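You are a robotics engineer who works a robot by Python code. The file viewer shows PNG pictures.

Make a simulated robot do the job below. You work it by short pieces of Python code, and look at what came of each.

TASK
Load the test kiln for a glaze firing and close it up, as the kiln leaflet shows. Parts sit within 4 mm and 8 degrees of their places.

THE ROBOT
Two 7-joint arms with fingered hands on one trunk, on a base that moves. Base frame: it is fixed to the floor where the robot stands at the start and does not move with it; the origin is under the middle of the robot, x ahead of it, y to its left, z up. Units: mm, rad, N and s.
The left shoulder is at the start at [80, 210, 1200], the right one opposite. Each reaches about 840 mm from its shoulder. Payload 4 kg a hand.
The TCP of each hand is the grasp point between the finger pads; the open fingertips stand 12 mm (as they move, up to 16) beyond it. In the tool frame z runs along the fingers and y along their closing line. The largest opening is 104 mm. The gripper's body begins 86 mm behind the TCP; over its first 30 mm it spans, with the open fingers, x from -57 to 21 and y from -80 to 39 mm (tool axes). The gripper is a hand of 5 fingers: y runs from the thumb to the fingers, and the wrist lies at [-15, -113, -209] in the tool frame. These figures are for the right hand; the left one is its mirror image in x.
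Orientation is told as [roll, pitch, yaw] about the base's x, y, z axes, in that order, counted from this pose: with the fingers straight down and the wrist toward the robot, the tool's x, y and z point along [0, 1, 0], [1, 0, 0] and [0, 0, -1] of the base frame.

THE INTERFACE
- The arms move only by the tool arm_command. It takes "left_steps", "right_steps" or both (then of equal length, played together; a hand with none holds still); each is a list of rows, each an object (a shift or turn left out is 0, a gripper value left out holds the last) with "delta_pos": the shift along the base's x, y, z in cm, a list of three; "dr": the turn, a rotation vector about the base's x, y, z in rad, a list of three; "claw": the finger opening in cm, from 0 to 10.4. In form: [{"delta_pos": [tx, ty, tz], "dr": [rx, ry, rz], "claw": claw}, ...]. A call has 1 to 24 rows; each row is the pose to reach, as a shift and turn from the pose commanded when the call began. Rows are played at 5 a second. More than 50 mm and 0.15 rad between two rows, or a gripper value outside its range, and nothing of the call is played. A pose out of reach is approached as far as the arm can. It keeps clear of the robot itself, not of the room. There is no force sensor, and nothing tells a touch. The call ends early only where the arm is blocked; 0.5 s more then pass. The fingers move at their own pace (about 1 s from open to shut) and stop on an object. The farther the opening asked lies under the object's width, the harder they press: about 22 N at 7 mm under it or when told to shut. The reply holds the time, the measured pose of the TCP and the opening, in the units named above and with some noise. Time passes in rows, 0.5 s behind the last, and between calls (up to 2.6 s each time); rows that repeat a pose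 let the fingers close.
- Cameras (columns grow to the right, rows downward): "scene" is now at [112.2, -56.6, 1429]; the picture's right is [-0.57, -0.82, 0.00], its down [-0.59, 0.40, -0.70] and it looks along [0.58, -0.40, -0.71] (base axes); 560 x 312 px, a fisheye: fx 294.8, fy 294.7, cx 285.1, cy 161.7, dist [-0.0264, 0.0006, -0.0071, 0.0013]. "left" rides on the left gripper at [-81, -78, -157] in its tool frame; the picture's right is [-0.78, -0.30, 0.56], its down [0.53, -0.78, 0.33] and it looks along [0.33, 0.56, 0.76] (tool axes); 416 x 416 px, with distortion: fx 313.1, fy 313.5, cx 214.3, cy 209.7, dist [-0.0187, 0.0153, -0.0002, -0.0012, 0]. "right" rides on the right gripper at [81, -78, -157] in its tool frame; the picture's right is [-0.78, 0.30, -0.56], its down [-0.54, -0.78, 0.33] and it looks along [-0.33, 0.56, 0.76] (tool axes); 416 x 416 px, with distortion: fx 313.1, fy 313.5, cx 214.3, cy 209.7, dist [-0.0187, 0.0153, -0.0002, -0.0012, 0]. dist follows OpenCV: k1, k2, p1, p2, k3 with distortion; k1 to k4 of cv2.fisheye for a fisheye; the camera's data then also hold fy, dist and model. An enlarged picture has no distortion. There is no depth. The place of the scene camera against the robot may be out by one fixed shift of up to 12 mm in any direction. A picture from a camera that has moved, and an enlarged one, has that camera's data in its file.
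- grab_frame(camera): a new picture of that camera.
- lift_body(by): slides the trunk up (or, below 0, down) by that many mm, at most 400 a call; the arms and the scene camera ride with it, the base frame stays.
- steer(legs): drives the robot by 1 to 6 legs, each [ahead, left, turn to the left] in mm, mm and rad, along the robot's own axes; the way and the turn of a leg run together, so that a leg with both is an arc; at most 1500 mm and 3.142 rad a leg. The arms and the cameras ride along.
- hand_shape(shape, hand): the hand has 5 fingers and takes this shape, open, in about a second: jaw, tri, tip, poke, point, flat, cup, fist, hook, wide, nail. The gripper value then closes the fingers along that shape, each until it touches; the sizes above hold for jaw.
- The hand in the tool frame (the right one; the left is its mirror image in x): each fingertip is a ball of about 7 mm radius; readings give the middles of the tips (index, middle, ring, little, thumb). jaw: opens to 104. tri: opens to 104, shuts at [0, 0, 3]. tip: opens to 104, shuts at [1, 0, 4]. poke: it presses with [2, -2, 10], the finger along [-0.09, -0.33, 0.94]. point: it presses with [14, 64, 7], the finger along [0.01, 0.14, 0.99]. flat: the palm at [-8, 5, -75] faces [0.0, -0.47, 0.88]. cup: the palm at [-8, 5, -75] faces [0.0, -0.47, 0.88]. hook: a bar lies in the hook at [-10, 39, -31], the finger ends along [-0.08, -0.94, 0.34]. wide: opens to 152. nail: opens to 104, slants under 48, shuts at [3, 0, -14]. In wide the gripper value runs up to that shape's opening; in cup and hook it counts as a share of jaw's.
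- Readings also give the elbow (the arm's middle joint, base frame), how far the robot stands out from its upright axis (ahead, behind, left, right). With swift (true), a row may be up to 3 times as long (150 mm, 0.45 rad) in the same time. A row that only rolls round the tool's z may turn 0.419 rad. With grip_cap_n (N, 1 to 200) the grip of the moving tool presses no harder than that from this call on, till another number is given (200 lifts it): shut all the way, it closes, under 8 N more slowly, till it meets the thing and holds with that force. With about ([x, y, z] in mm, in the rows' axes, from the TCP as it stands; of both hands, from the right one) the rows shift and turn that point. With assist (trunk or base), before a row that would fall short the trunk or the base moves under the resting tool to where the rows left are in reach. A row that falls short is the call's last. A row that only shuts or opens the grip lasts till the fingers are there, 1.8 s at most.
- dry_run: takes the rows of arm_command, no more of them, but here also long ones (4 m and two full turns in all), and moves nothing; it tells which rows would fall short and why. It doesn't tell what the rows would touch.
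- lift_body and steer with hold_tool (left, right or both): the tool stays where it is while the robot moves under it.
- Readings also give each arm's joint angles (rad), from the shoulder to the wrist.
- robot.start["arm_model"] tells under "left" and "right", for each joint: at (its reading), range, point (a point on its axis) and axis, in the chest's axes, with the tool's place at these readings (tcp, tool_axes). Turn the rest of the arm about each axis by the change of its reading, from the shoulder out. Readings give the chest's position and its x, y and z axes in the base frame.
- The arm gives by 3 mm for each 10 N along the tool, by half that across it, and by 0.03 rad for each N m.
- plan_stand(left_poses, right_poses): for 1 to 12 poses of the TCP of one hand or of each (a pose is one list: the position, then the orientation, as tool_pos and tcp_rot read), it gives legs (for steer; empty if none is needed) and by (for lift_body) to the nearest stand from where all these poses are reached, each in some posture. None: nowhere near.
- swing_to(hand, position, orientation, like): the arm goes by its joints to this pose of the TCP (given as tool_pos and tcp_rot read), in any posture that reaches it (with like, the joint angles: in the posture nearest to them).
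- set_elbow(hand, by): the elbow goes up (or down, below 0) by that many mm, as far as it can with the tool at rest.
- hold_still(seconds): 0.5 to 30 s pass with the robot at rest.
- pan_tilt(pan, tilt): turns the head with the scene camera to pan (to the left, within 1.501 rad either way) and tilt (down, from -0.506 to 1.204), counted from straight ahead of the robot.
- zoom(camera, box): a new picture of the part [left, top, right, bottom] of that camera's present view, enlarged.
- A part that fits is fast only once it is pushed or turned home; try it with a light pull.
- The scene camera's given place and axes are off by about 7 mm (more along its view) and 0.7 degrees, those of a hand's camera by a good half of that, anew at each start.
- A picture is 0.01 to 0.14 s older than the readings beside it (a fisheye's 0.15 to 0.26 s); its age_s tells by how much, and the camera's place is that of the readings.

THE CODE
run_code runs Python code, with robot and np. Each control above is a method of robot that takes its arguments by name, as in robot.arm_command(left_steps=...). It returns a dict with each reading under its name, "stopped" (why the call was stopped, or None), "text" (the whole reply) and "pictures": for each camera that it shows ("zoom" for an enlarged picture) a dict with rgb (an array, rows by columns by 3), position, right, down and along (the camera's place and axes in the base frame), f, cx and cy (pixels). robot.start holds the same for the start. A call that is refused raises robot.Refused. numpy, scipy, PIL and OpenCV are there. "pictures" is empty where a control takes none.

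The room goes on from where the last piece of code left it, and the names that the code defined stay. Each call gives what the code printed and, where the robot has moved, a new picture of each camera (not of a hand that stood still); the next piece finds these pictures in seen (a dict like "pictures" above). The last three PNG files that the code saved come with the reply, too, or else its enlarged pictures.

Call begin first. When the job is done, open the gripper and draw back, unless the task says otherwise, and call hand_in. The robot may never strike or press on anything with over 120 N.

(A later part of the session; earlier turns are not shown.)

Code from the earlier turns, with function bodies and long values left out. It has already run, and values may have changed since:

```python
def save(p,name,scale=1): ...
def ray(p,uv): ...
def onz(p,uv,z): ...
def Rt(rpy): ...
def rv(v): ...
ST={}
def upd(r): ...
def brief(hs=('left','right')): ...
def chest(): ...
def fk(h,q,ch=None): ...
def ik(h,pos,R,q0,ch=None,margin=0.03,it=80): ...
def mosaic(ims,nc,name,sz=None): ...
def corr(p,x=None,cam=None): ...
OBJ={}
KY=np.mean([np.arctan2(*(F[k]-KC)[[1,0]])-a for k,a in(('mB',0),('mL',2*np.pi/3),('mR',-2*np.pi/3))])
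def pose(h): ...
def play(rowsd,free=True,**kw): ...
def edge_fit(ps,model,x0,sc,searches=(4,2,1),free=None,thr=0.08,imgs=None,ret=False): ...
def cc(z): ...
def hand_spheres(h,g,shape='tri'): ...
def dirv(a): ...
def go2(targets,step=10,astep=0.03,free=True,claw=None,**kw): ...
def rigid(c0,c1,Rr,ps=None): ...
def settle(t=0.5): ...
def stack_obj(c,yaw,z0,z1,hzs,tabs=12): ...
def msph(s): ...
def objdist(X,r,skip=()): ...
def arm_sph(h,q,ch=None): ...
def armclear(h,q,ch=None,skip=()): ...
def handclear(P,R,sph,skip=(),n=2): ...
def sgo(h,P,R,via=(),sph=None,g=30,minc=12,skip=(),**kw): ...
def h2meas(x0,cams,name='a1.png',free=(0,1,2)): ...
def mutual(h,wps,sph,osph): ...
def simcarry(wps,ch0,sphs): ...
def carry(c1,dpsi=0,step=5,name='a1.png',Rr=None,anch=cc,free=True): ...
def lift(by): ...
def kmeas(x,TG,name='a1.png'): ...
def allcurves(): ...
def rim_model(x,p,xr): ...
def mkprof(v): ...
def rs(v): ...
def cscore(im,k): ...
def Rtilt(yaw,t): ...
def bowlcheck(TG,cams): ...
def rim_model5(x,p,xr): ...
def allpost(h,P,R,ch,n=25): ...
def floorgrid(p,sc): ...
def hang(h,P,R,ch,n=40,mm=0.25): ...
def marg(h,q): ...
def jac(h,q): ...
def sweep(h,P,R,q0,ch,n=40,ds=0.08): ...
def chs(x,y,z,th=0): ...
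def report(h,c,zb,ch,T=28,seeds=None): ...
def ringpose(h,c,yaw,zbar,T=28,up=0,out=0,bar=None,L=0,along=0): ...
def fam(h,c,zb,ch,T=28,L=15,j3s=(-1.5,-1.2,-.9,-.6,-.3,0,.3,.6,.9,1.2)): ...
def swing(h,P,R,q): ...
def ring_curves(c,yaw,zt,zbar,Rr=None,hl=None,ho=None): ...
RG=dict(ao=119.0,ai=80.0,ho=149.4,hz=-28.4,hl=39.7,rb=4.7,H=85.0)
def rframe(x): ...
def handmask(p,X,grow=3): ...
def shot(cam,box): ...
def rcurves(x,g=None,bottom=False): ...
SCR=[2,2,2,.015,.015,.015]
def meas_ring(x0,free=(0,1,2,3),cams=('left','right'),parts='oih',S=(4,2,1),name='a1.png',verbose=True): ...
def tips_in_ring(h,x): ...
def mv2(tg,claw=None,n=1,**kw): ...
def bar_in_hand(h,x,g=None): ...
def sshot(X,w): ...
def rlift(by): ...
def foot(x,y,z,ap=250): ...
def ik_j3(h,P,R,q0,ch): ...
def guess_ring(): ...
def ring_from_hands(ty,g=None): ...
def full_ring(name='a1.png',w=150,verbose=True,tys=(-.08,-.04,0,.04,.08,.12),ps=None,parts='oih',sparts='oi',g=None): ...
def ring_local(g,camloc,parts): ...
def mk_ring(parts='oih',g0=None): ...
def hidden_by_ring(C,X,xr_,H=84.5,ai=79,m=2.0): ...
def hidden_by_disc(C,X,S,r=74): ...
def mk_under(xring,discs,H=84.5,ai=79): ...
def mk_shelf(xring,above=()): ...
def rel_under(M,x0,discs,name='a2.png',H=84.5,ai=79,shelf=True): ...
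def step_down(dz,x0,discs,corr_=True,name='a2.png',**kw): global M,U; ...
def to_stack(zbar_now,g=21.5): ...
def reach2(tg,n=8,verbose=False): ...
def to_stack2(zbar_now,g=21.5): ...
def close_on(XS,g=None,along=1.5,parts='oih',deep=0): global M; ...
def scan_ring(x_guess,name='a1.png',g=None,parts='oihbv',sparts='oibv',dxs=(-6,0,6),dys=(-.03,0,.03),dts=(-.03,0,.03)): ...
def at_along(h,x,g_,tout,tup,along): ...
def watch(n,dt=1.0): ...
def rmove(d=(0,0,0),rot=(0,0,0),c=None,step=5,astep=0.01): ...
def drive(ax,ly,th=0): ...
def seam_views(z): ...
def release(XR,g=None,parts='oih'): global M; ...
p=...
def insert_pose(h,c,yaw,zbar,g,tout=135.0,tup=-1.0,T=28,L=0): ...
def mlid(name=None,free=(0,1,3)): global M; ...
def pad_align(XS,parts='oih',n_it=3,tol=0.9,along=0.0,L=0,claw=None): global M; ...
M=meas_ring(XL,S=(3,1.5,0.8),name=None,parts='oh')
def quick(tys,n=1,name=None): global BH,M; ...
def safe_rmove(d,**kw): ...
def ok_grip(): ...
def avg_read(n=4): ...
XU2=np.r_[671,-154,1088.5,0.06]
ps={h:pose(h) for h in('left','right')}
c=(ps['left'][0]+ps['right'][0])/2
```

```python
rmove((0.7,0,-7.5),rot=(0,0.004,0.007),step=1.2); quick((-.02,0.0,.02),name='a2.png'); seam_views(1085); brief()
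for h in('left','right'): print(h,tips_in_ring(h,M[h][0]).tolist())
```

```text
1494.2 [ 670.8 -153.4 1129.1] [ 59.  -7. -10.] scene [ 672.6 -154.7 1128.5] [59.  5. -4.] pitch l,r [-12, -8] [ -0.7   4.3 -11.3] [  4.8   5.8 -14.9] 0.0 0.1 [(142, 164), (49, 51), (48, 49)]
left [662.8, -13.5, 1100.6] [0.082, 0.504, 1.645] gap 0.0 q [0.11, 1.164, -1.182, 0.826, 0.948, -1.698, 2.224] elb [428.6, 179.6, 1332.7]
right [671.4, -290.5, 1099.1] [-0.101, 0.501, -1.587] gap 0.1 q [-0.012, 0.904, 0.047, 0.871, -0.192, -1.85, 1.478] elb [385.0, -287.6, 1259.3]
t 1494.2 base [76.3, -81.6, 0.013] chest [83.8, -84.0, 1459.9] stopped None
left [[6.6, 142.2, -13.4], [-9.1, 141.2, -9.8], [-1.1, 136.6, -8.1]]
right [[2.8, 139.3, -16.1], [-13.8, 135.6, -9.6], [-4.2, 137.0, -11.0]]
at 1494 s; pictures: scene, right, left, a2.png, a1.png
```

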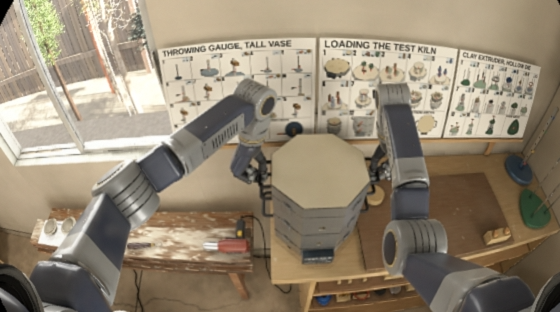

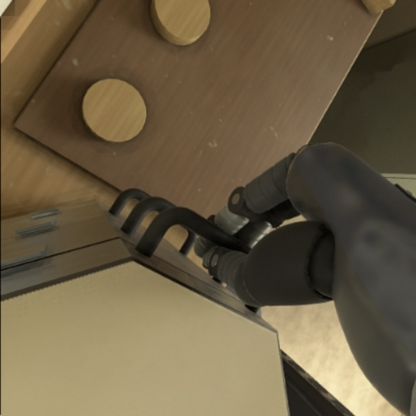

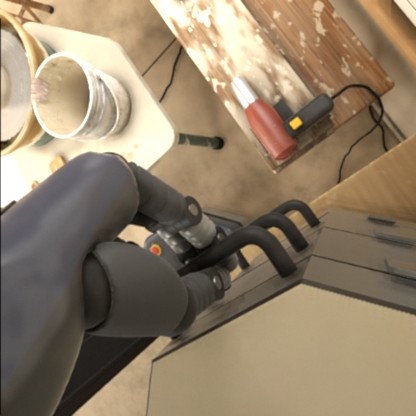

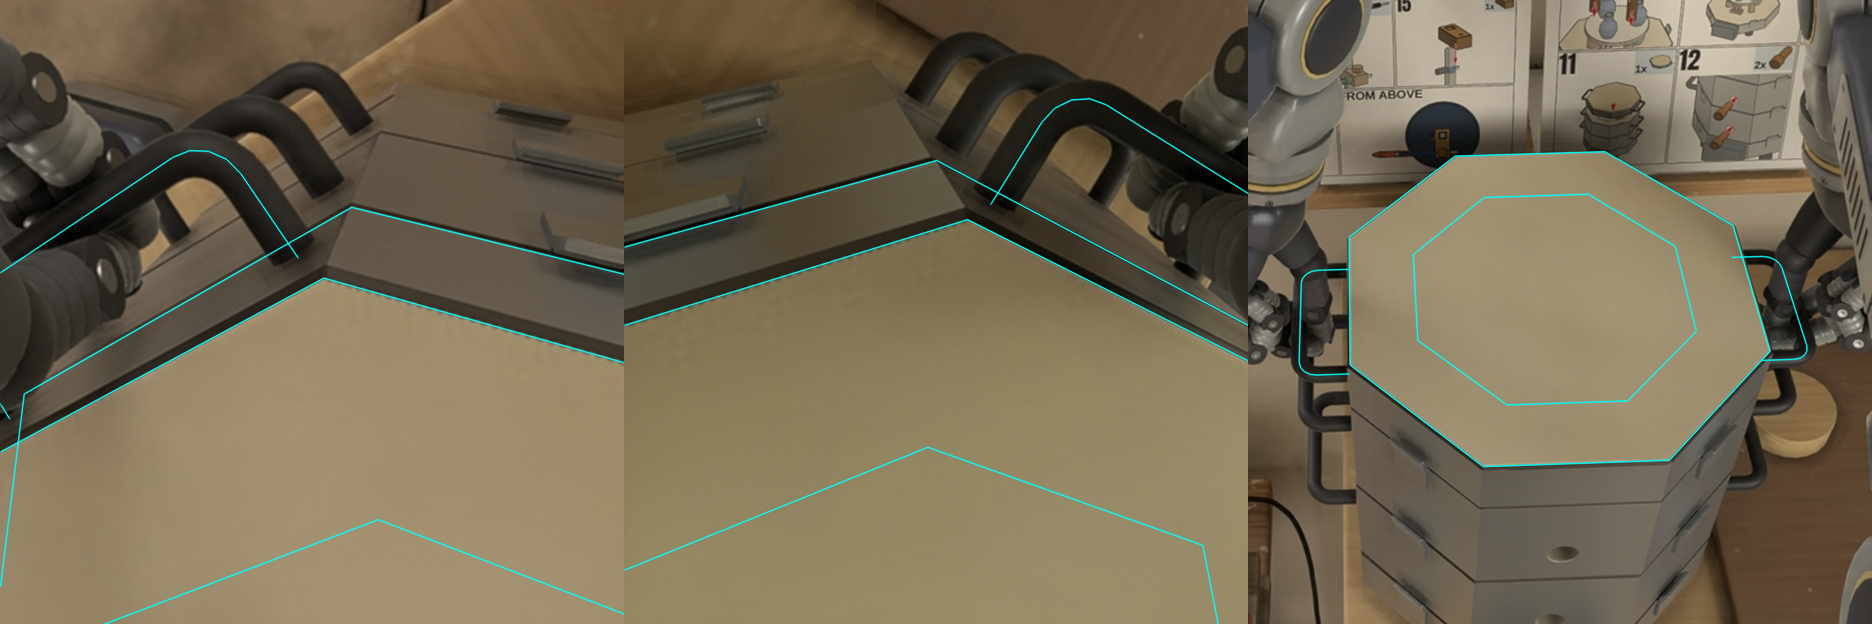

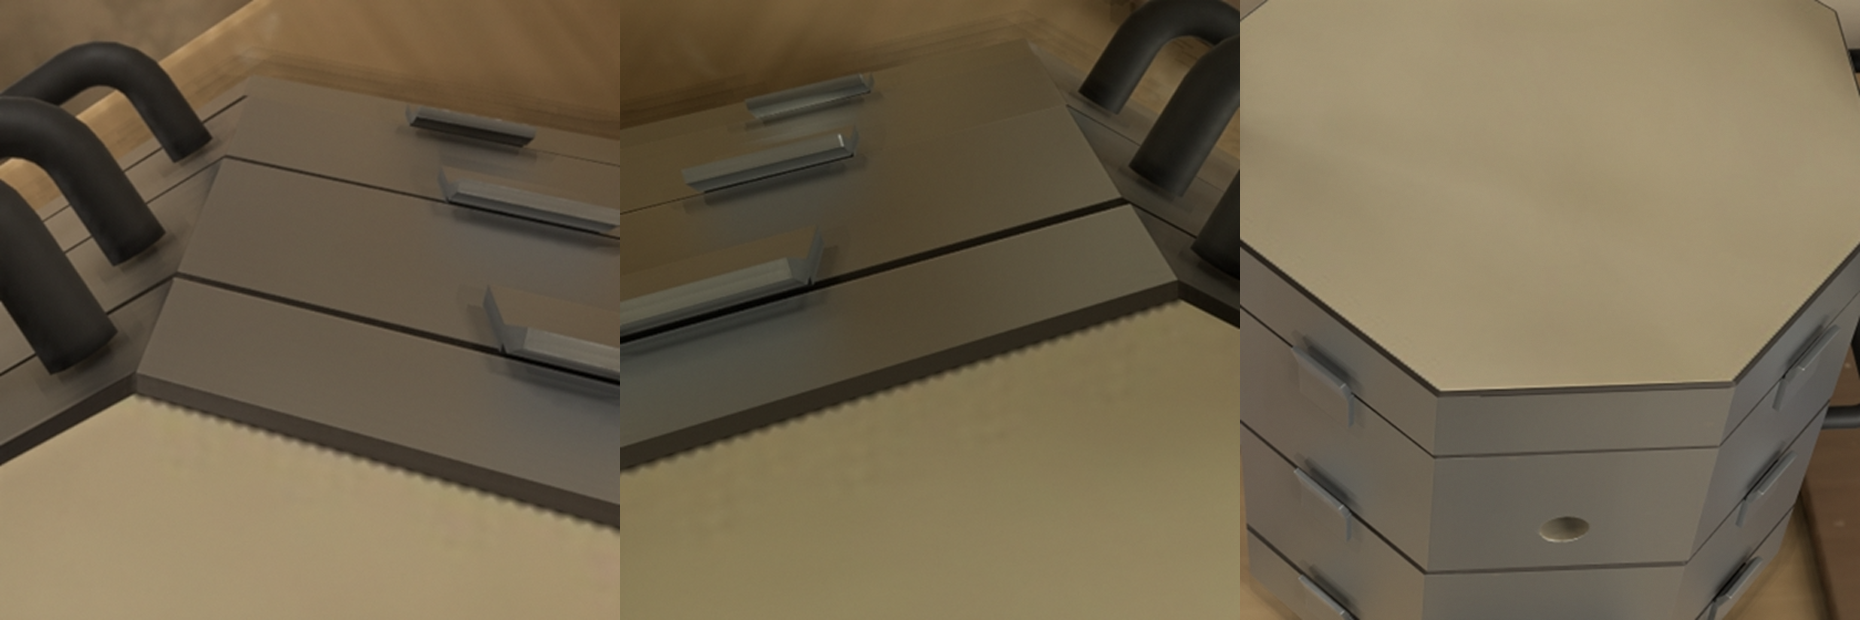

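```python
rmove((0,0,-1.5))
play({'left':[{'claw':0.8}]*3,'right':[{'claw':0.8}]*3}); avg_read(3)
XL2=np.r_[670.8,-153.6,1128.6,0.06,0,0]
M=meas_ring(XL2,name=None,S=(4,2,0.8),parts='oh',free=(0,1,3))
for h in M: print(h,tips_in_ring(h,M[h][0]).tolist())
def shift_pose(h,x,g_,tout,tup):
    sd=1 if h=='left' else -1; R=pose(h)[1]; al=tips_in_ring(h,x)[2,0]
    return np.r_[x[0],x[1],x[2]+RG['hz']+tup]+dirv(x[3]+sd*np.pi/2)*tout+dirv(x[3])*al*0.5-R@np.array([0,-g_/2-7.3,3.2]),R
for g_,tup in((15,-4),(21.5,1)):
    tg={h:shift_pose(h,M[h][0],g_,135.3,tup) for h in M}; print([(tg[h][0]-pose(h)[0]).round(1) for h in M])
    mv2(tg,claw=g_,n=1); avg_read(3)
    M=meas_ring(XL2,name='a1.png',S=(4,2,0.8),parts='oh',free=(0,1,3))
    for h in M: print(h,tips_in_ring(h,M[h][0]).tolist())
```

```text
left [ 669.3 -153.9 1128.6] [53.3  0.   0. ] (56, 57, [57])
right [ 668.7 -153.8 1128.6] [60.2  0.   0. ] (54, 55, [55])
left [[7.7, 150.1, -19.7], [-10.0, 149.9, -19.2], [-0.4, 130.1, -7.6]]
right [[4.0, 148.2, -20.2], [-15.1, 147.8, -18.7], [-3.3, 129.3, -7.4]]
[array([0.3, 7.5, 2.3]), array([ 2.7, -9.8,  2.4])]
left [ 668.6 -154.  1128.6] [53.2  0.   0. ] (57, 58, [58])
right [ 668.8 -153.7 1128.6] [63.3  0.   0. ] (50, 50, [50])
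left [[8.4, 160.1, -20.1], [-10.4, 160.9, -18.5], [-0.8, 134.4, -3.2]]
right [[4.4, 160.6, -18.7], [-14.0, 159.9, -17.7], [-2.6, 134.3, -2.1]]
[array([-0.2,  3. ,  3.4]), array([ 1.3, -2.9,  2.6])]
left [ 670.5 -154.2 1128.6] [53.7  0.   0. ] (58, 58, [58])
right [ 669.3 -153.9 1128.6] [59.9  0.   0. ] (54, 55, [55])
left [[7.5, 165.8, -17.0], [-10.8, 165.8, -15.6], [-1.6, 133.7, 1.6]]
right [[5.9, 165.8, -18.3], [-12.2, 165.8, -16.1], [-0.6, 135.1, 0.8]]
at 1502 s; pictures: scene, right, left, a1.png
```

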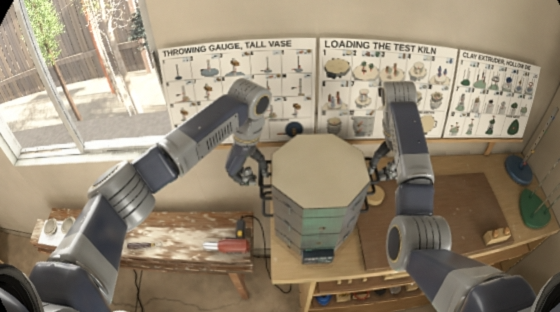

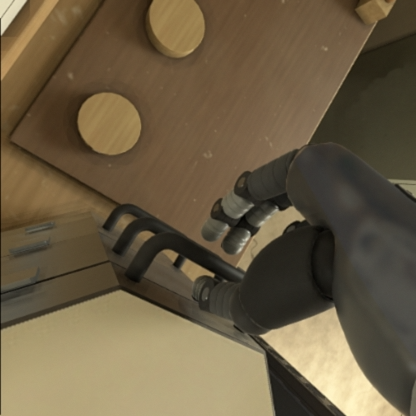

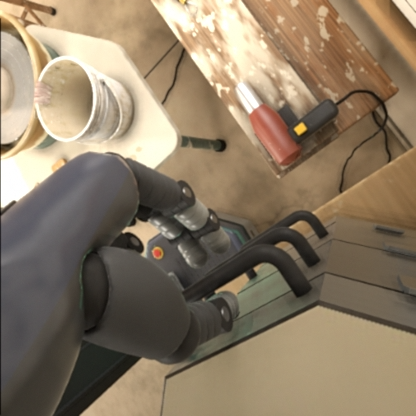

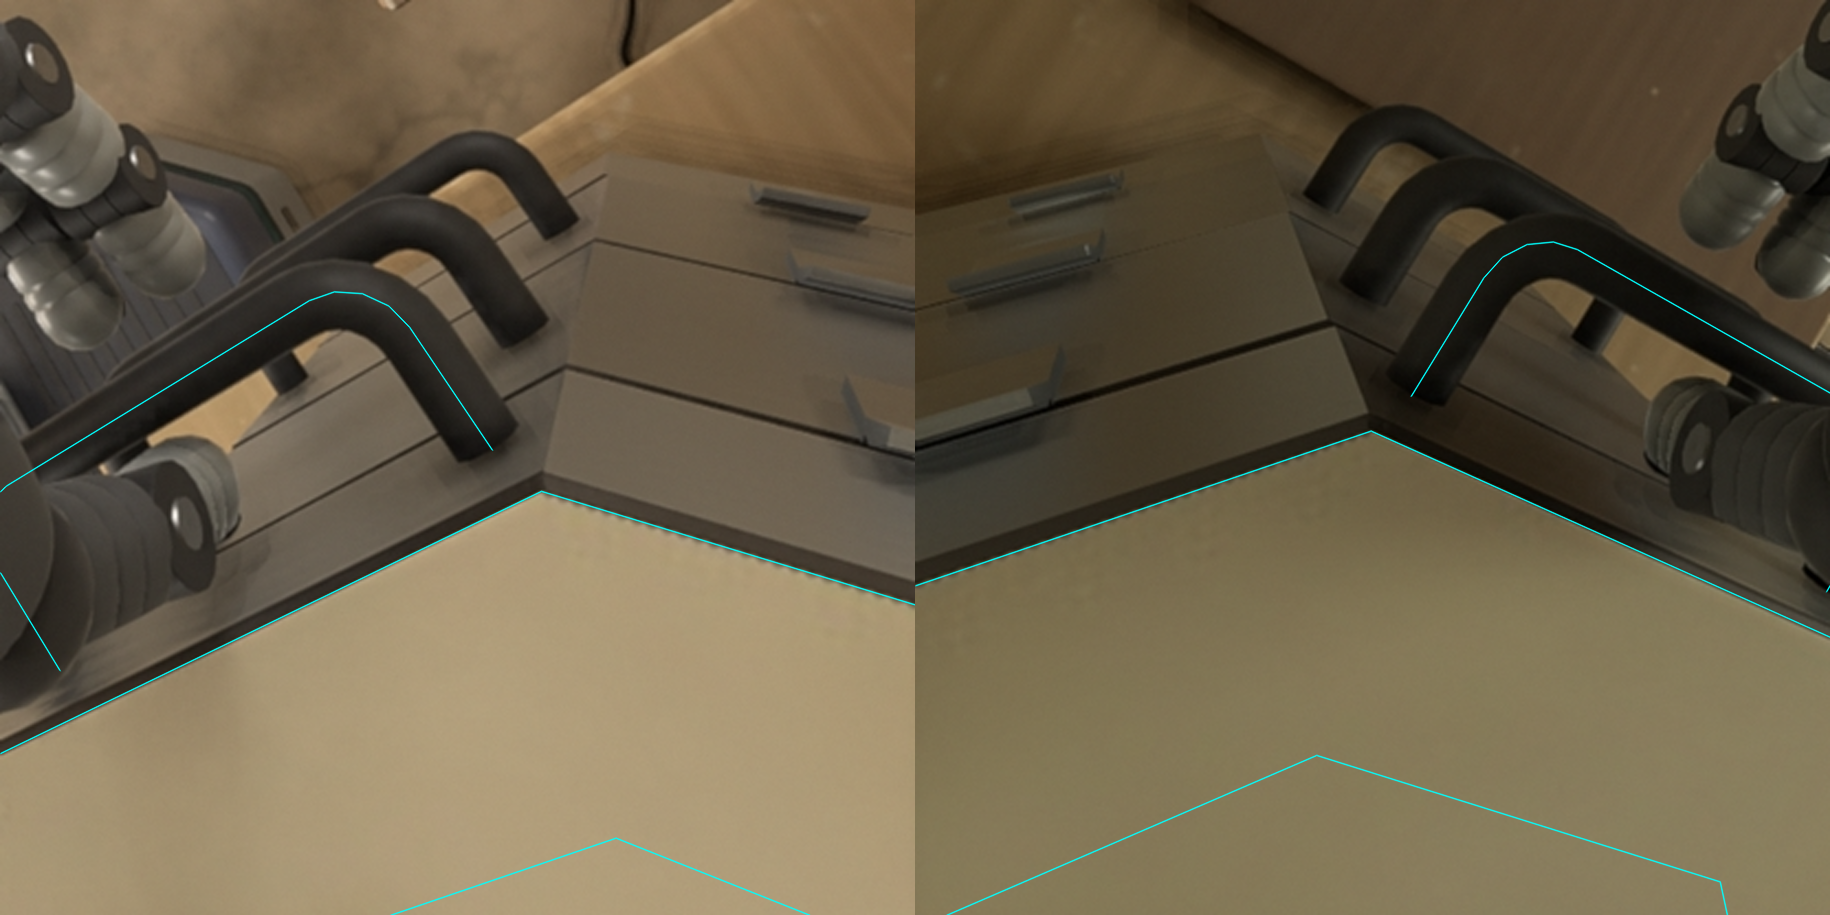

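```python
rmove((0,0,22),step=4); rmove((0,0,20),rot=(0,-0.15,0),step=8,astep=0.04)
tg={h:(pose(h)[0]+[-20,(40 if h=='left' else -40),15],rv((0,-0.1,0))@pose(h)[1]) for h in('left','right')}; assert reach2(tg); go2([tg],step=15); avg_read(2); brief()
OBJ['ring1']=stack_obj((671,-153.7),0.058,919,1129,[974,1058.5,1108.5],tabs=0)
for k in('pack','cL','cR','SB','SL','SR','vL','vR','vF','LB','LL','LR','H1','H2','bL','bR'): OBJ.pop(k,None)
pS=sshot([640,-153,1020],130); x,i=edge_fit([pS],mk_ring('oh'),XL2+[1.5,-1,0,0,0,0],SCR,(3,1.5,0.8),thr=0.05); print(x,i)
save(pS,'a1.png',1.8)
```

```text
left [637.7, 37.9, 1160.2] [-0.208, 0.503, 1.507] gap 20.8 q [0.449, 1.121, -1.257, 1.395, 0.833, -1.745, 2.389] elb [386.2, 263.3, 1326.4]
right [656.7, -347.9, 1161.1] [0.182, 0.486, -1.453] gap 20.9 q [0.091, 0.756, 0.072, 1.333, -0.183, -1.894, 1.337] elb [350.5, -304.0, 1231.4]
t 1507.0 base [76.3, -81.6, 0.013] chest [82.0, -82.0, 1460.9] stopped None
[ 670.523 -154.815 1130.541    0.057    0.002    0.005] (190, 242, [242])
at 1507 s; pictures: scene, right, left, a1.png
```

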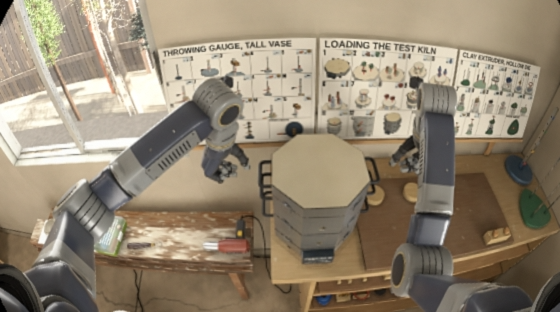

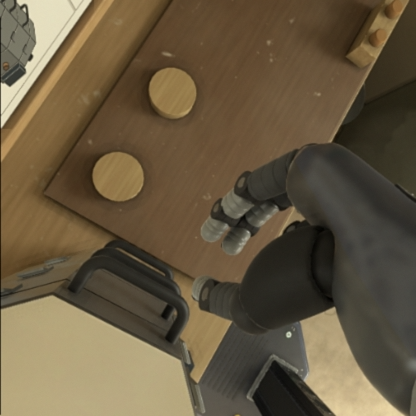

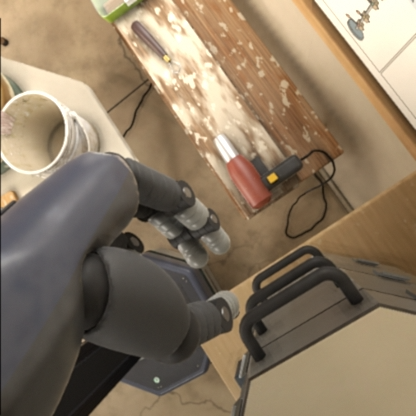

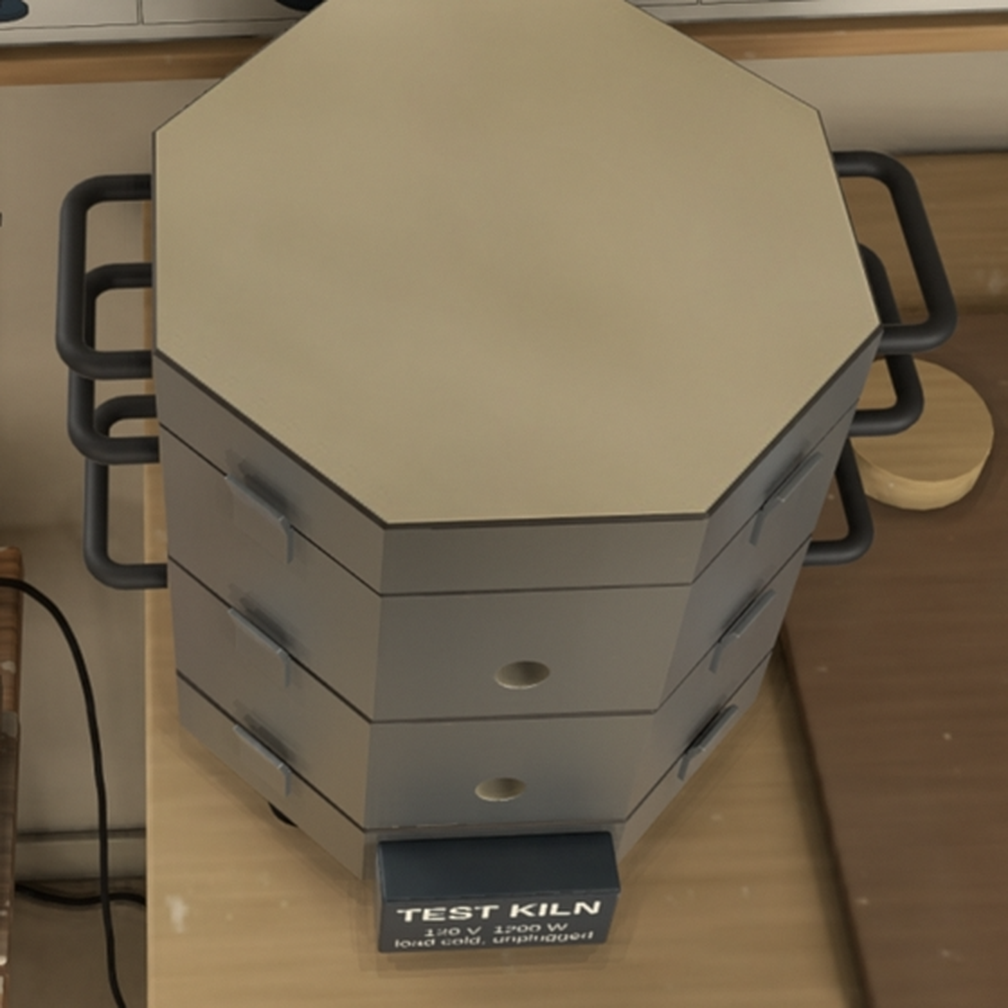

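```python
def listpost(h,P,R,ch,mm=0.3,n=30):
    last=[]
    for m,q in allpost(h,P,R,ch,n):
        if m>mm and q[1]>0 and all(np.abs(q-l).max()>0.5 for l in last): print('  ',m,q.round(2),fk(h,q,ch)[2][3].round(0),armclear(h,q,ch)); last.append(q)
for yw in(0,-0.5):
    print('pick yaw',yw); listpost('right',np.array([571,-862,905.]),Rt((0,0,yw)),chs(150,-450,1270))
def Rins(roll,yaw=KY):
    z=dirv(yaw); y=np.array([0,0,1.]); x=np.cross(y,z); R=np.c_[x,y,z]; return rv(z*roll)@R
for roll in(0,0.8,1.57,2.3,3.1):
    R=Rins(roll); P=np.array([535,-162,950.]); print('roll',roll,'y',R[:,1].round(2),'wrist',(P+R@[-15,-113,-209]).round(0),'cam',(P+R@[81,-78,-157]).round(0))
    listpost('right',P,R,chs(-20,0,1250),mm=0.4,n=16)
```

```text
pick yaw 0
   0.61 [-0.16  1.31  1.96  1.75 -0.58 -1.39 -1.86] [ 512. -595. 1201.] (116, 'cabinet')
   0.51 [ 0.79  0.24 -0.03  1.75  0.43 -1.49 -0.68] [ 263. -695.  975.] (62, 'counter')
   0.5 [ 1.37  0.3  -0.73  1.75  0.55 -1.41 -0.53] [ 230. -734.  980.] (14, 'counter')
   0.41 [-0.15  0.46  1.18  1.75  0.13 -1.6  -1.03] [ 350. -621.  999.] (116, 'cabinet')
   0.39 [-0.1   1.43  2.06  1.75  2.47  1.31  1.17] [ 522. -612. 1240.] (116, 'cabinet')
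   0.31 [ 1.49  1.63 -2.25  1.75  0.96 -0.31  0.73] [ 236. -957. 1301.] (-53, 'cabinet')
pick yaw -0.5
   0.71 [-0.54  0.72  1.62  1.86 -0.29 -1.28 -0.78] [ 386. -539. 1045.] (151, 'cabinet')
   0.66 [ 1.13  0.17 -0.58  1.86  0.11 -1.35 -0.01] [ 232. -693.  972.] (39, 'counter')
   0.65 [ 0.34  0.15  0.29  1.86  0.04 -1.36 -0.13] [ 253. -661.  971.] (76, 'counter')
   0.61 [-0.41  1.23  1.95  1.86 -0.49 -1.08 -1.31] [ 482. -528. 1178.] (151, 'cabinet')
   0.34 [ 1.52  1.41 -2.08  1.86  0.55 -0.86  1.34] [ 224. -956. 1234.] (-34, 'cabinet')
roll 0 y [0. 0. 1.] wrist [ 327. -190.  837.] cam [373. -91. 872.]
   0.91 [-0.21  0.04  0.15  1.08 -0.01  1.1   0.  ] [  49. -207.  950.] (167, 'kiln')
   0.9 [ 0.88  0.07 -1.05  1.08  0.13  1.1  -0.07] [  52. -228.  951.] (167, 'kiln')
   0.82 [-1.05  0.08  1.08  1.08 -0.13  1.1   0.07] [  49. -188.  951.] (167, 'kiln')
   0.77 [ 1.1   0.37 -1.78  1.08  0.77  1.24 -0.37] [  92. -319.  973.] (167, 'kiln')
   0.48 [ 0.89  0.65 -2.09  1.08  1.3   1.49 -0.52] [ 163. -366. 1018.] (168, 'kiln')
roll 0.8 y [ 0.04 -0.72  0.7 ] wrist [ 322. -105.  861.] cam [371. -60. 954.]
   0.87 [-0.08  0.06 -0.33  1.14  0.85  1.13  0.05] [  57. -215.  950.] (174, 'kiln')
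   0.66 [-1.21  0.09  0.93  1.14  0.69  1.08  0.12] [  48. -189.  951.] (174, 'kiln')
roll 1.57 y [ 0.06 -1.    0.  ] wrist [319. -62. 935.] cam [ 373.  -94. 1031.]
   0.88 [-0.14  0.07 -0.4   1.39  1.54  1.12  0.13] [  61. -216.  950.] (184, 'ring1')
roll 2.3 y [ 0.05 -0.74 -0.67] wrist [ 321.  -81. 1014.] cam [ 378. -168. 1062.]
   0.72 [-1.01  0.07  0.59  1.66  2.14  1.01  0.14] [  51. -198.  950.] (180, 'ring1')
   0.67 [ 0.2   0.08 -0.69  1.66  2.19  1.08  0.19] [  63. -222.  950.] (180, 'ring1')
   0.5 [ 0.74  0.65 -1.78  1.66 -0.52 -1.48 -2.5 ] [ 181. -347. 1015.] (180, 'ring1')
roll 3.1 y [ 0.   -0.04 -1.  ] wrist [ 325. -155. 1062.] cam [ 383. -249. 1031.]
   0.62 [ 0.93  1.   -1.94  1.84  0.01 -1.06 -1.83] [ 196. -425. 1096.] (174, 'ring1')
at 1507 s; pictures: none, as the robot has not moved
```

```python
OBJ['box']=[(536+dx,-162+dy,14,860,912) for dx in(-3,4) for dy in(-28,-14,0,14,28)]
def swing_chk(h,P,R,qlike,minc=20,g=40,sph=None,do=True,skip=()):
    q1,e=ik(h,P,R,qlike); assert e<1,e; q0=np.array(ST[h+'_joint angles']); worst=(1e9,)
    for t in np.linspace(0,1,13):
        q=q0+(q1-q0)*t; Pp,Rp,pts=fk(h,q); worst=min(worst,armclear(h,q,skip=skip),handclear(Pp,Rp,hand_spheres(h,g) if sph is None else sph,skip=skip)[0])
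    print(h,'q1',q1.round(2),'margin',round(marg(h,q1),2),'elbow',fk(h,q1)[2][3].round(0),'worst',worst)
    if do: assert worst[0]>=minc; swing(h,P,R,q1)
c0=chest()[0]
swing_chk('left',c0+[290,240,-210],Rt((0,-0.3,-0.1)),np.array([0,0.3,-0.4,2.3,0,-1.6,0.2]))
swing_chk('right',c0+[400,-310,-230],Rt((0,-0.1,-0.4)),np.array([0.4,0.2,0.2,2.1,0.04,-1.5,-0.1]))
```

```text
Traceback (most recent call last):
  File "code294", line 9, in <module>
    swing_chk('left',c0+[290,240,-210],Rt((0,-0.3,-0.1)),np.array([0,0.3,-0.4,2.3,0,-1.6,0.2]))
    ~~~~~~~~~^^^^^^^^^^^^^^^^^^^^^^^^^^^^^^^^^^^^^^^^^^^^^^^^^^^^^^^^^^^^^^^^^^^^^^^^^^^^^^^^^^
  File "code294", line 3, in swing_chk
    q1,e=ik(h,P,R,qlike); assert e<1,e; q0=np.array(ST[h+'_joint angles']); worst=(1e9,)
                                 ^^^
AssertionError: 37.437744243163316
at 1507 s; pictures: none, as the robot has not moved
```

```python
swing_chk('left',c0+[330,260,-290],Rt((0,-0.3,-0.1)),np.array([0,0.3,-0.4,2.3,0,-1.6,0.2]))
swing_chk('right',c0+[400,-310,-270],Rt((0,-0.1,-0.4)),np.array([0.4,0.2,0.2,2.1,0.04,-1.5,-0.1]))
```

```text
left q1 [ 0.45 -0.47  0.21  2.43  0.69 -1.22 -0.68] margin 0.13 elbow [  22.   60. 1202.] worst (21, 'ring1')
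left want [ 0.45 -0.47  0.21  2.43  0.69 -1.22 -0.68]
left [411.9, 178.1, 1171.5] [0.003, -0.298, -0.102] gap 20.9 q [0.471, -0.463, 0.211, 2.435, 0.707, -1.241, -0.705] elb [27.6, 53.9, 1203.1]
t 1511.1 base [76.3, -81.6, 0.013] chest [81.7, -83.8, 1461.5] stopped None
right q1 [ 0.25  0.08  0.08  2.28 -0.06 -1.61  0.05] margin 0.29 elbow [ 165. -291. 1161.] worst (50, 'ring1')
right want [ 0.25  0.08  0.08  2.28 -0.06 -1.61  0.05]
right [483.3, -391.1, 1192.1] [-0.001, -0.102, -0.396] gap 20.9 q [1.115, 0.122, -0.833, 2.283, -0.017, -1.625, 0.15] elb [155.5, -319.8, 1160.4]
t 1513.6 base [76.3, -81.5, 0.013] chest [80.5, -82.8, 1461.1] stopped None
at 1514 s; pictures: scene, right, left
```

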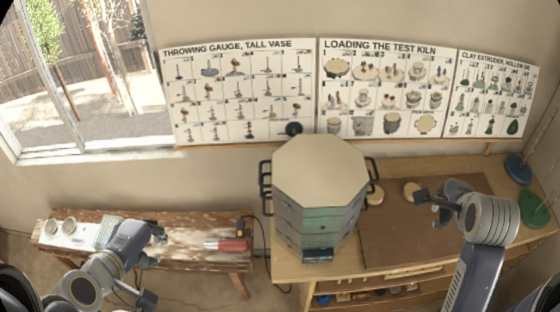

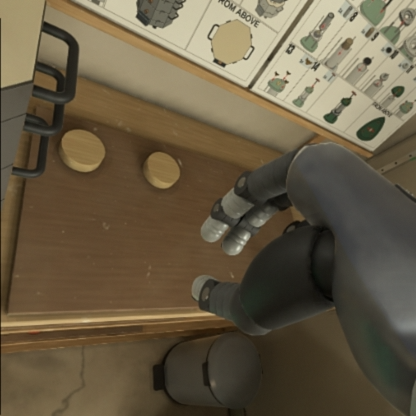

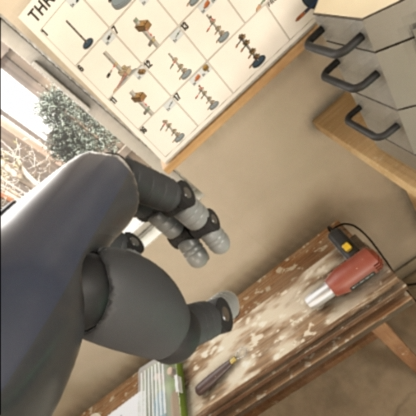

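```python
c0=chest()[0]; P=c0+[350,290,-265]; R=Rt((0,-0.3,-0.35))
L_=[(fk('left',q)[2][3],q,m) for m,q in allpost('left',P,R,chest(),30) if m>0.15 and q[5]<0]
L_=[a for a in L_ if 230<a[0][1]-c0[1]<330 and a[1][1]>0]; L_.sort(key=lambda a:np.abs(a[1]-np.array(ST['left_joint angles'])).sum()); print([(a[0].round(0),a[1].round(2)) for a in L_[:3]])
swing_chk('left',P,R,L_[0][1])
rlift(-190); upd(robot.pan_tilt(pan=-0.12,tilt=0.7)); avg_read(2)
pA=sshot([551,-162,992],62); 
p=corr(robot.grab_frame(camera='scene')['pictures']['scene'],cam='scene'); save(p,'a2.png',2)
save(pA,'a1.png',1.8)
```

```text
[]
Traceback (most recent call last):
  File "code296", line 4, in <module>
    swing_chk('left',P,R,L_[0][1])
                         ~~^^^
IndexError: list index out of range
at 1514 s; pictures: none, as the robot has not moved
```

```python
for rel,rpy in(((350,290,-265),(0,-0.3,-0.35)),((360,120,-270),(0,-0.3,-0.5)),((380,200,-300),(0,-0.2,-0.3))):
    print(rel); listpost('left',c0+rel,Rt(rpy),chest(),mm=0.1,n=40)
```

```text
(350, 290, -265)
   0.24 [-1.39  0.06  2.3   2.27  0.86 -1.76 -0.89] [ 147.   96. 1162.] (390, 'ring1')
   0.23 [0.06 1.9  2.34 2.27 2.21 1.66 0.33] [ 435.  135. 1573.] (415, 'leaflet')
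   0.21 [-1.11  0.09  2.03  2.27 -2.3   1.79  2.23] [ 157.   89. 1163.] (378, 'ring1')
   0.16 [ 1.64  1.97 -2.41  2.27  1.94  0.3  -0.46] [ 122.  399. 1591.] (464, 'ring1')
(360, 120, -270)
   0.15 [ 1.48  1.06 -2.1   2.41  0.27 -0.86  0.75] [ 162.  398. 1324.] (366, 'ring1')
   0.15 [-1.24  1.39  2.18  2.41 -0.08 -1.62 -1.91] [ 238. -156. 1419.] (351, 'ring1')
   0.15 [ 1.18  1.5  -2.22  2.41 -0.02 -0.79  1.46] [ 254.  414. 1451.] (366, 'ring1')
(380, 200, -300)
   0.26 [ 1.58  1.2  -2.09  2.31  0.37 -0.8   0.81] [ 133.  412. 1360.] (370, 'ring1')
   0.26 [-0.97  1.31  2.12  2.31 -0.18 -1.59 -1.86] [ 309. -120. 1394.] (294, 'ring1')
   0.15 [ 1.66  1.07 -2.05  2.31 -2.71  0.86 -2.52] [ 112.  394. 1324.] (370, 'ring1')
   0.14 [-0.55  1.82  2.42  2.31  2.72  1.39  0.65] [ 395.  -30. 1549.] (363, 'ring1')
at 1514 s; pictures: none, as the robot has not moved
```

```python
swing_chk('left',c0+[385,200,-280],Rt((0,-0.2,-0.3)),np.array([1.4,0.35,-1.5,2.3,0.3,-1.3,0.0]))
rlift(-180); upd(robot.pan_tilt(pan=-0.12,tilt=0.7)); avg_read(2)
pA=sshot([551,-162,992],62); 
p=corr(robot.grab_frame(camera='scene')['pictures']['scene'],cam='scene'); save(p,'a2.png',2)
save(pA,'a1.png',1.8)
```

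```text
left q1 [ 1.84  0.62 -1.89  2.33  0.55 -1.18  0.12] margin 0.03 elbow [  89.  296. 1219.] worst (175, 'ring1')
left want [ 1.84  0.62 -1.89  2.33  0.55 -1.18  0.12]
left [464.4, 118.1, 1180.9] [-0.004, -0.201, -0.3] gap 20.9 q [1.819, 0.705, -1.897, 2.337, 0.574, -1.124, 0.19] elb [89.0, 317.4, 1238.5]
t 1517.6 base [76.3, -81.6, 0.013] chest [80.5, -82.3, 1460.5] stopped None
at 1522 s; pictures: scene, right, left, a2.png, a1.png
```

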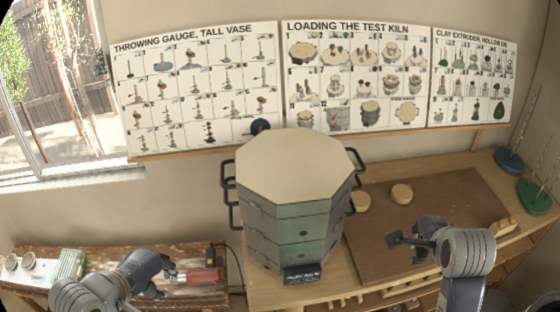

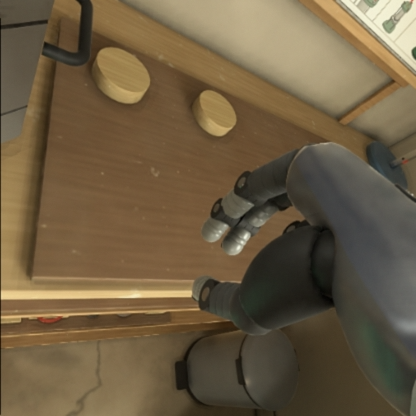

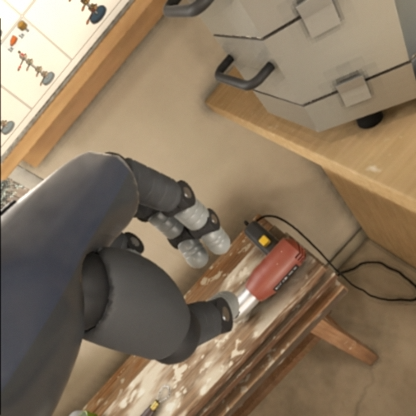

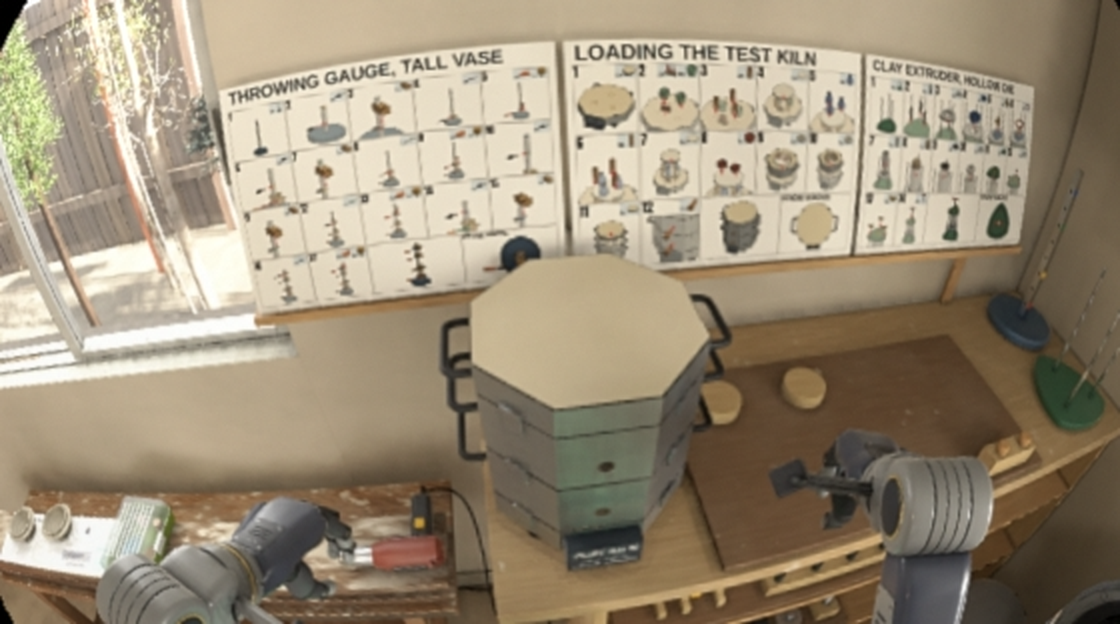

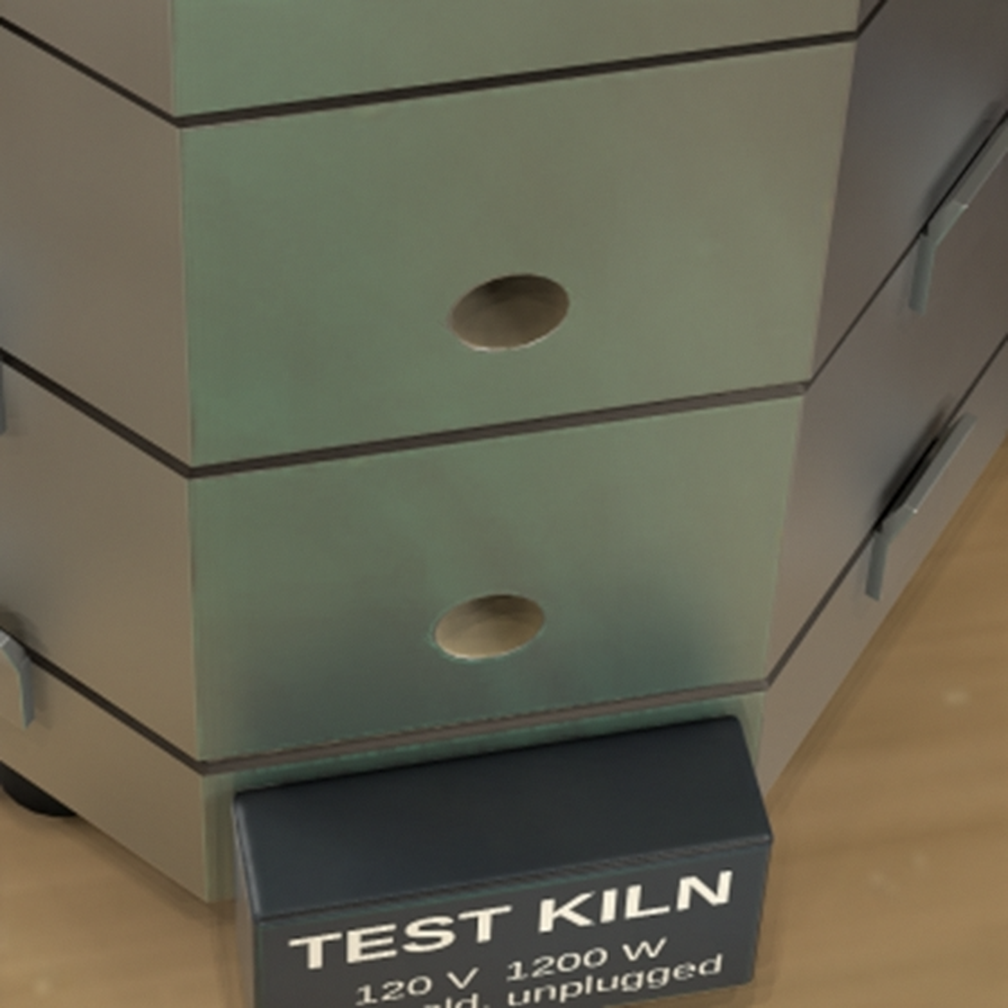

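```python
def onplane(p,uv,X0,n):
    d=ray(p,uv); return p['position']+d*((X0-p['position'])@n/(d@n))
FK=dirv(0.059); X0=np.r_[671.6,-154.3,0]-FK*120
s=1/1.8
for nm,pts in(('upper',[(449,322),(570,303),(509,312),(505,351),(520,274)]),('lower',[(435,636),(545,618),(490,627)]),('seams',[(183,124),(855,36),(190,474),(806,385),(200,768),(768,683)]),('box',[(235,792),(737,716)])):
    print(nm,[onplane(pA,np.array(q)*s,X0,FK).round(1).tolist() for q in pts])
zb=onplane(pA,np.array((235,792))*s,X0,FK)[2]; print([onz(pA,np.array(q)*s,zb).round(1) for q in((255,915),(773,838))])
b=np.array(ST['robot x, y, heading']); print(pose('left')[0],pose('right')[0])
drive(0,-300,-b[2]); b=np.array(ST['robot x, y, heading']); print(b)
brief()
```

```text
upper [[551.3, -152.9, 1034.5], [552.4, -171.7, 1035.2], [551.9, -162.2, 1035.0], [551.8, -161.9, 1025.2], [551.9, -163.6, 1044.1]]
lower [[551.3, -152.3, 948.7], [552.4, -171.1, 949.2], [551.8, -161.7, 949.0]]
seams [[549.0, -113.2, 1089.4], [554.8, -211.7, 1089.6], [548.9, -112.3, 1004.5], [554.8, -211.4, 1005.2], [548.9, -112.0, 918.6], [554.8, -211.9, 918.6]]
box [[549.2, -117.9, 909.2], [554.5, -207.0, 909.4]]
[array([ 526.6, -119.3,  909.2]), array([ 531.4, -208.8,  909.2])]
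[ 465.65  117.1  1002.4 ] [ 480.9  -392.95 1011.4 ]
[  78.8   -377.9     -0.003]
left [468.3, -185.5, 1001.3] [-0.004, -0.199, -0.315] gap 20.9 q [1.815, 0.71, -1.895, 2.335, 0.576, -1.122, 0.192] elb [94.5, 20.9, 1058.9]
right [478.3, -695.1, 1010.6] [-0.001, -0.099, -0.414] gap 20.9 q [1.164, 0.126, -0.881, 2.283, -0.01, -1.625, 0.155] elb [155.0, -621.3, 981.9]
t 1524.4 base [78.8, -377.9, -0.003] chest [81.8, -380.6, 1281.2] stopped None
at 1524 s; pictures: scene, right, left
```

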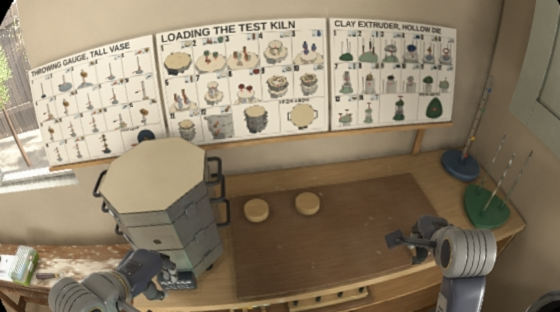

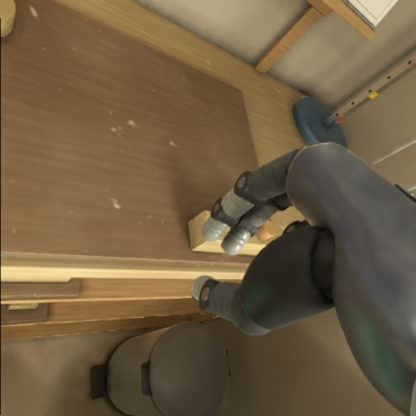

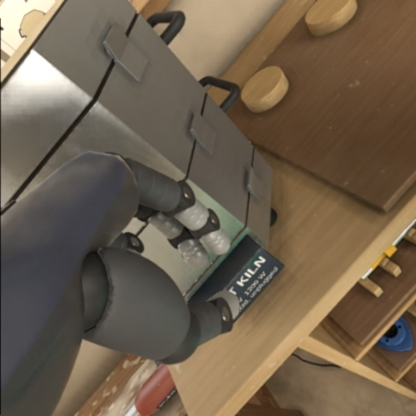

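```python
OBJ['box']=[(540+dx,-163+dy,12,860,909.5) for dx in(0,4) for dy in(-34,-22,-11,0,11,22,34)]
print(handclear(*pose('left'),hand_spheres('left',22)))
RP=Rt((0,0,-0.4))
sgo('right',np.array([520,-850,960.]),RP,g=36,claw=36); avg_read(2)
upd(robot.pan_tilt(pan=-0.75,tilt=0.85)); settle()
q1=shot('right',[0,0,416,416]); pS=sshot([568,-830,900],60)
mosaic([q1,pS],2,'a1.png',sz=900)
```

```text
[(36, 'ring1'), (91, 'kiln')]
right path (41.7, 'p2') arm (9, 'counter') elbow [183.1, -710.3, 1006.2]
at 1528 s; pictures: scene, right, a1.png
```

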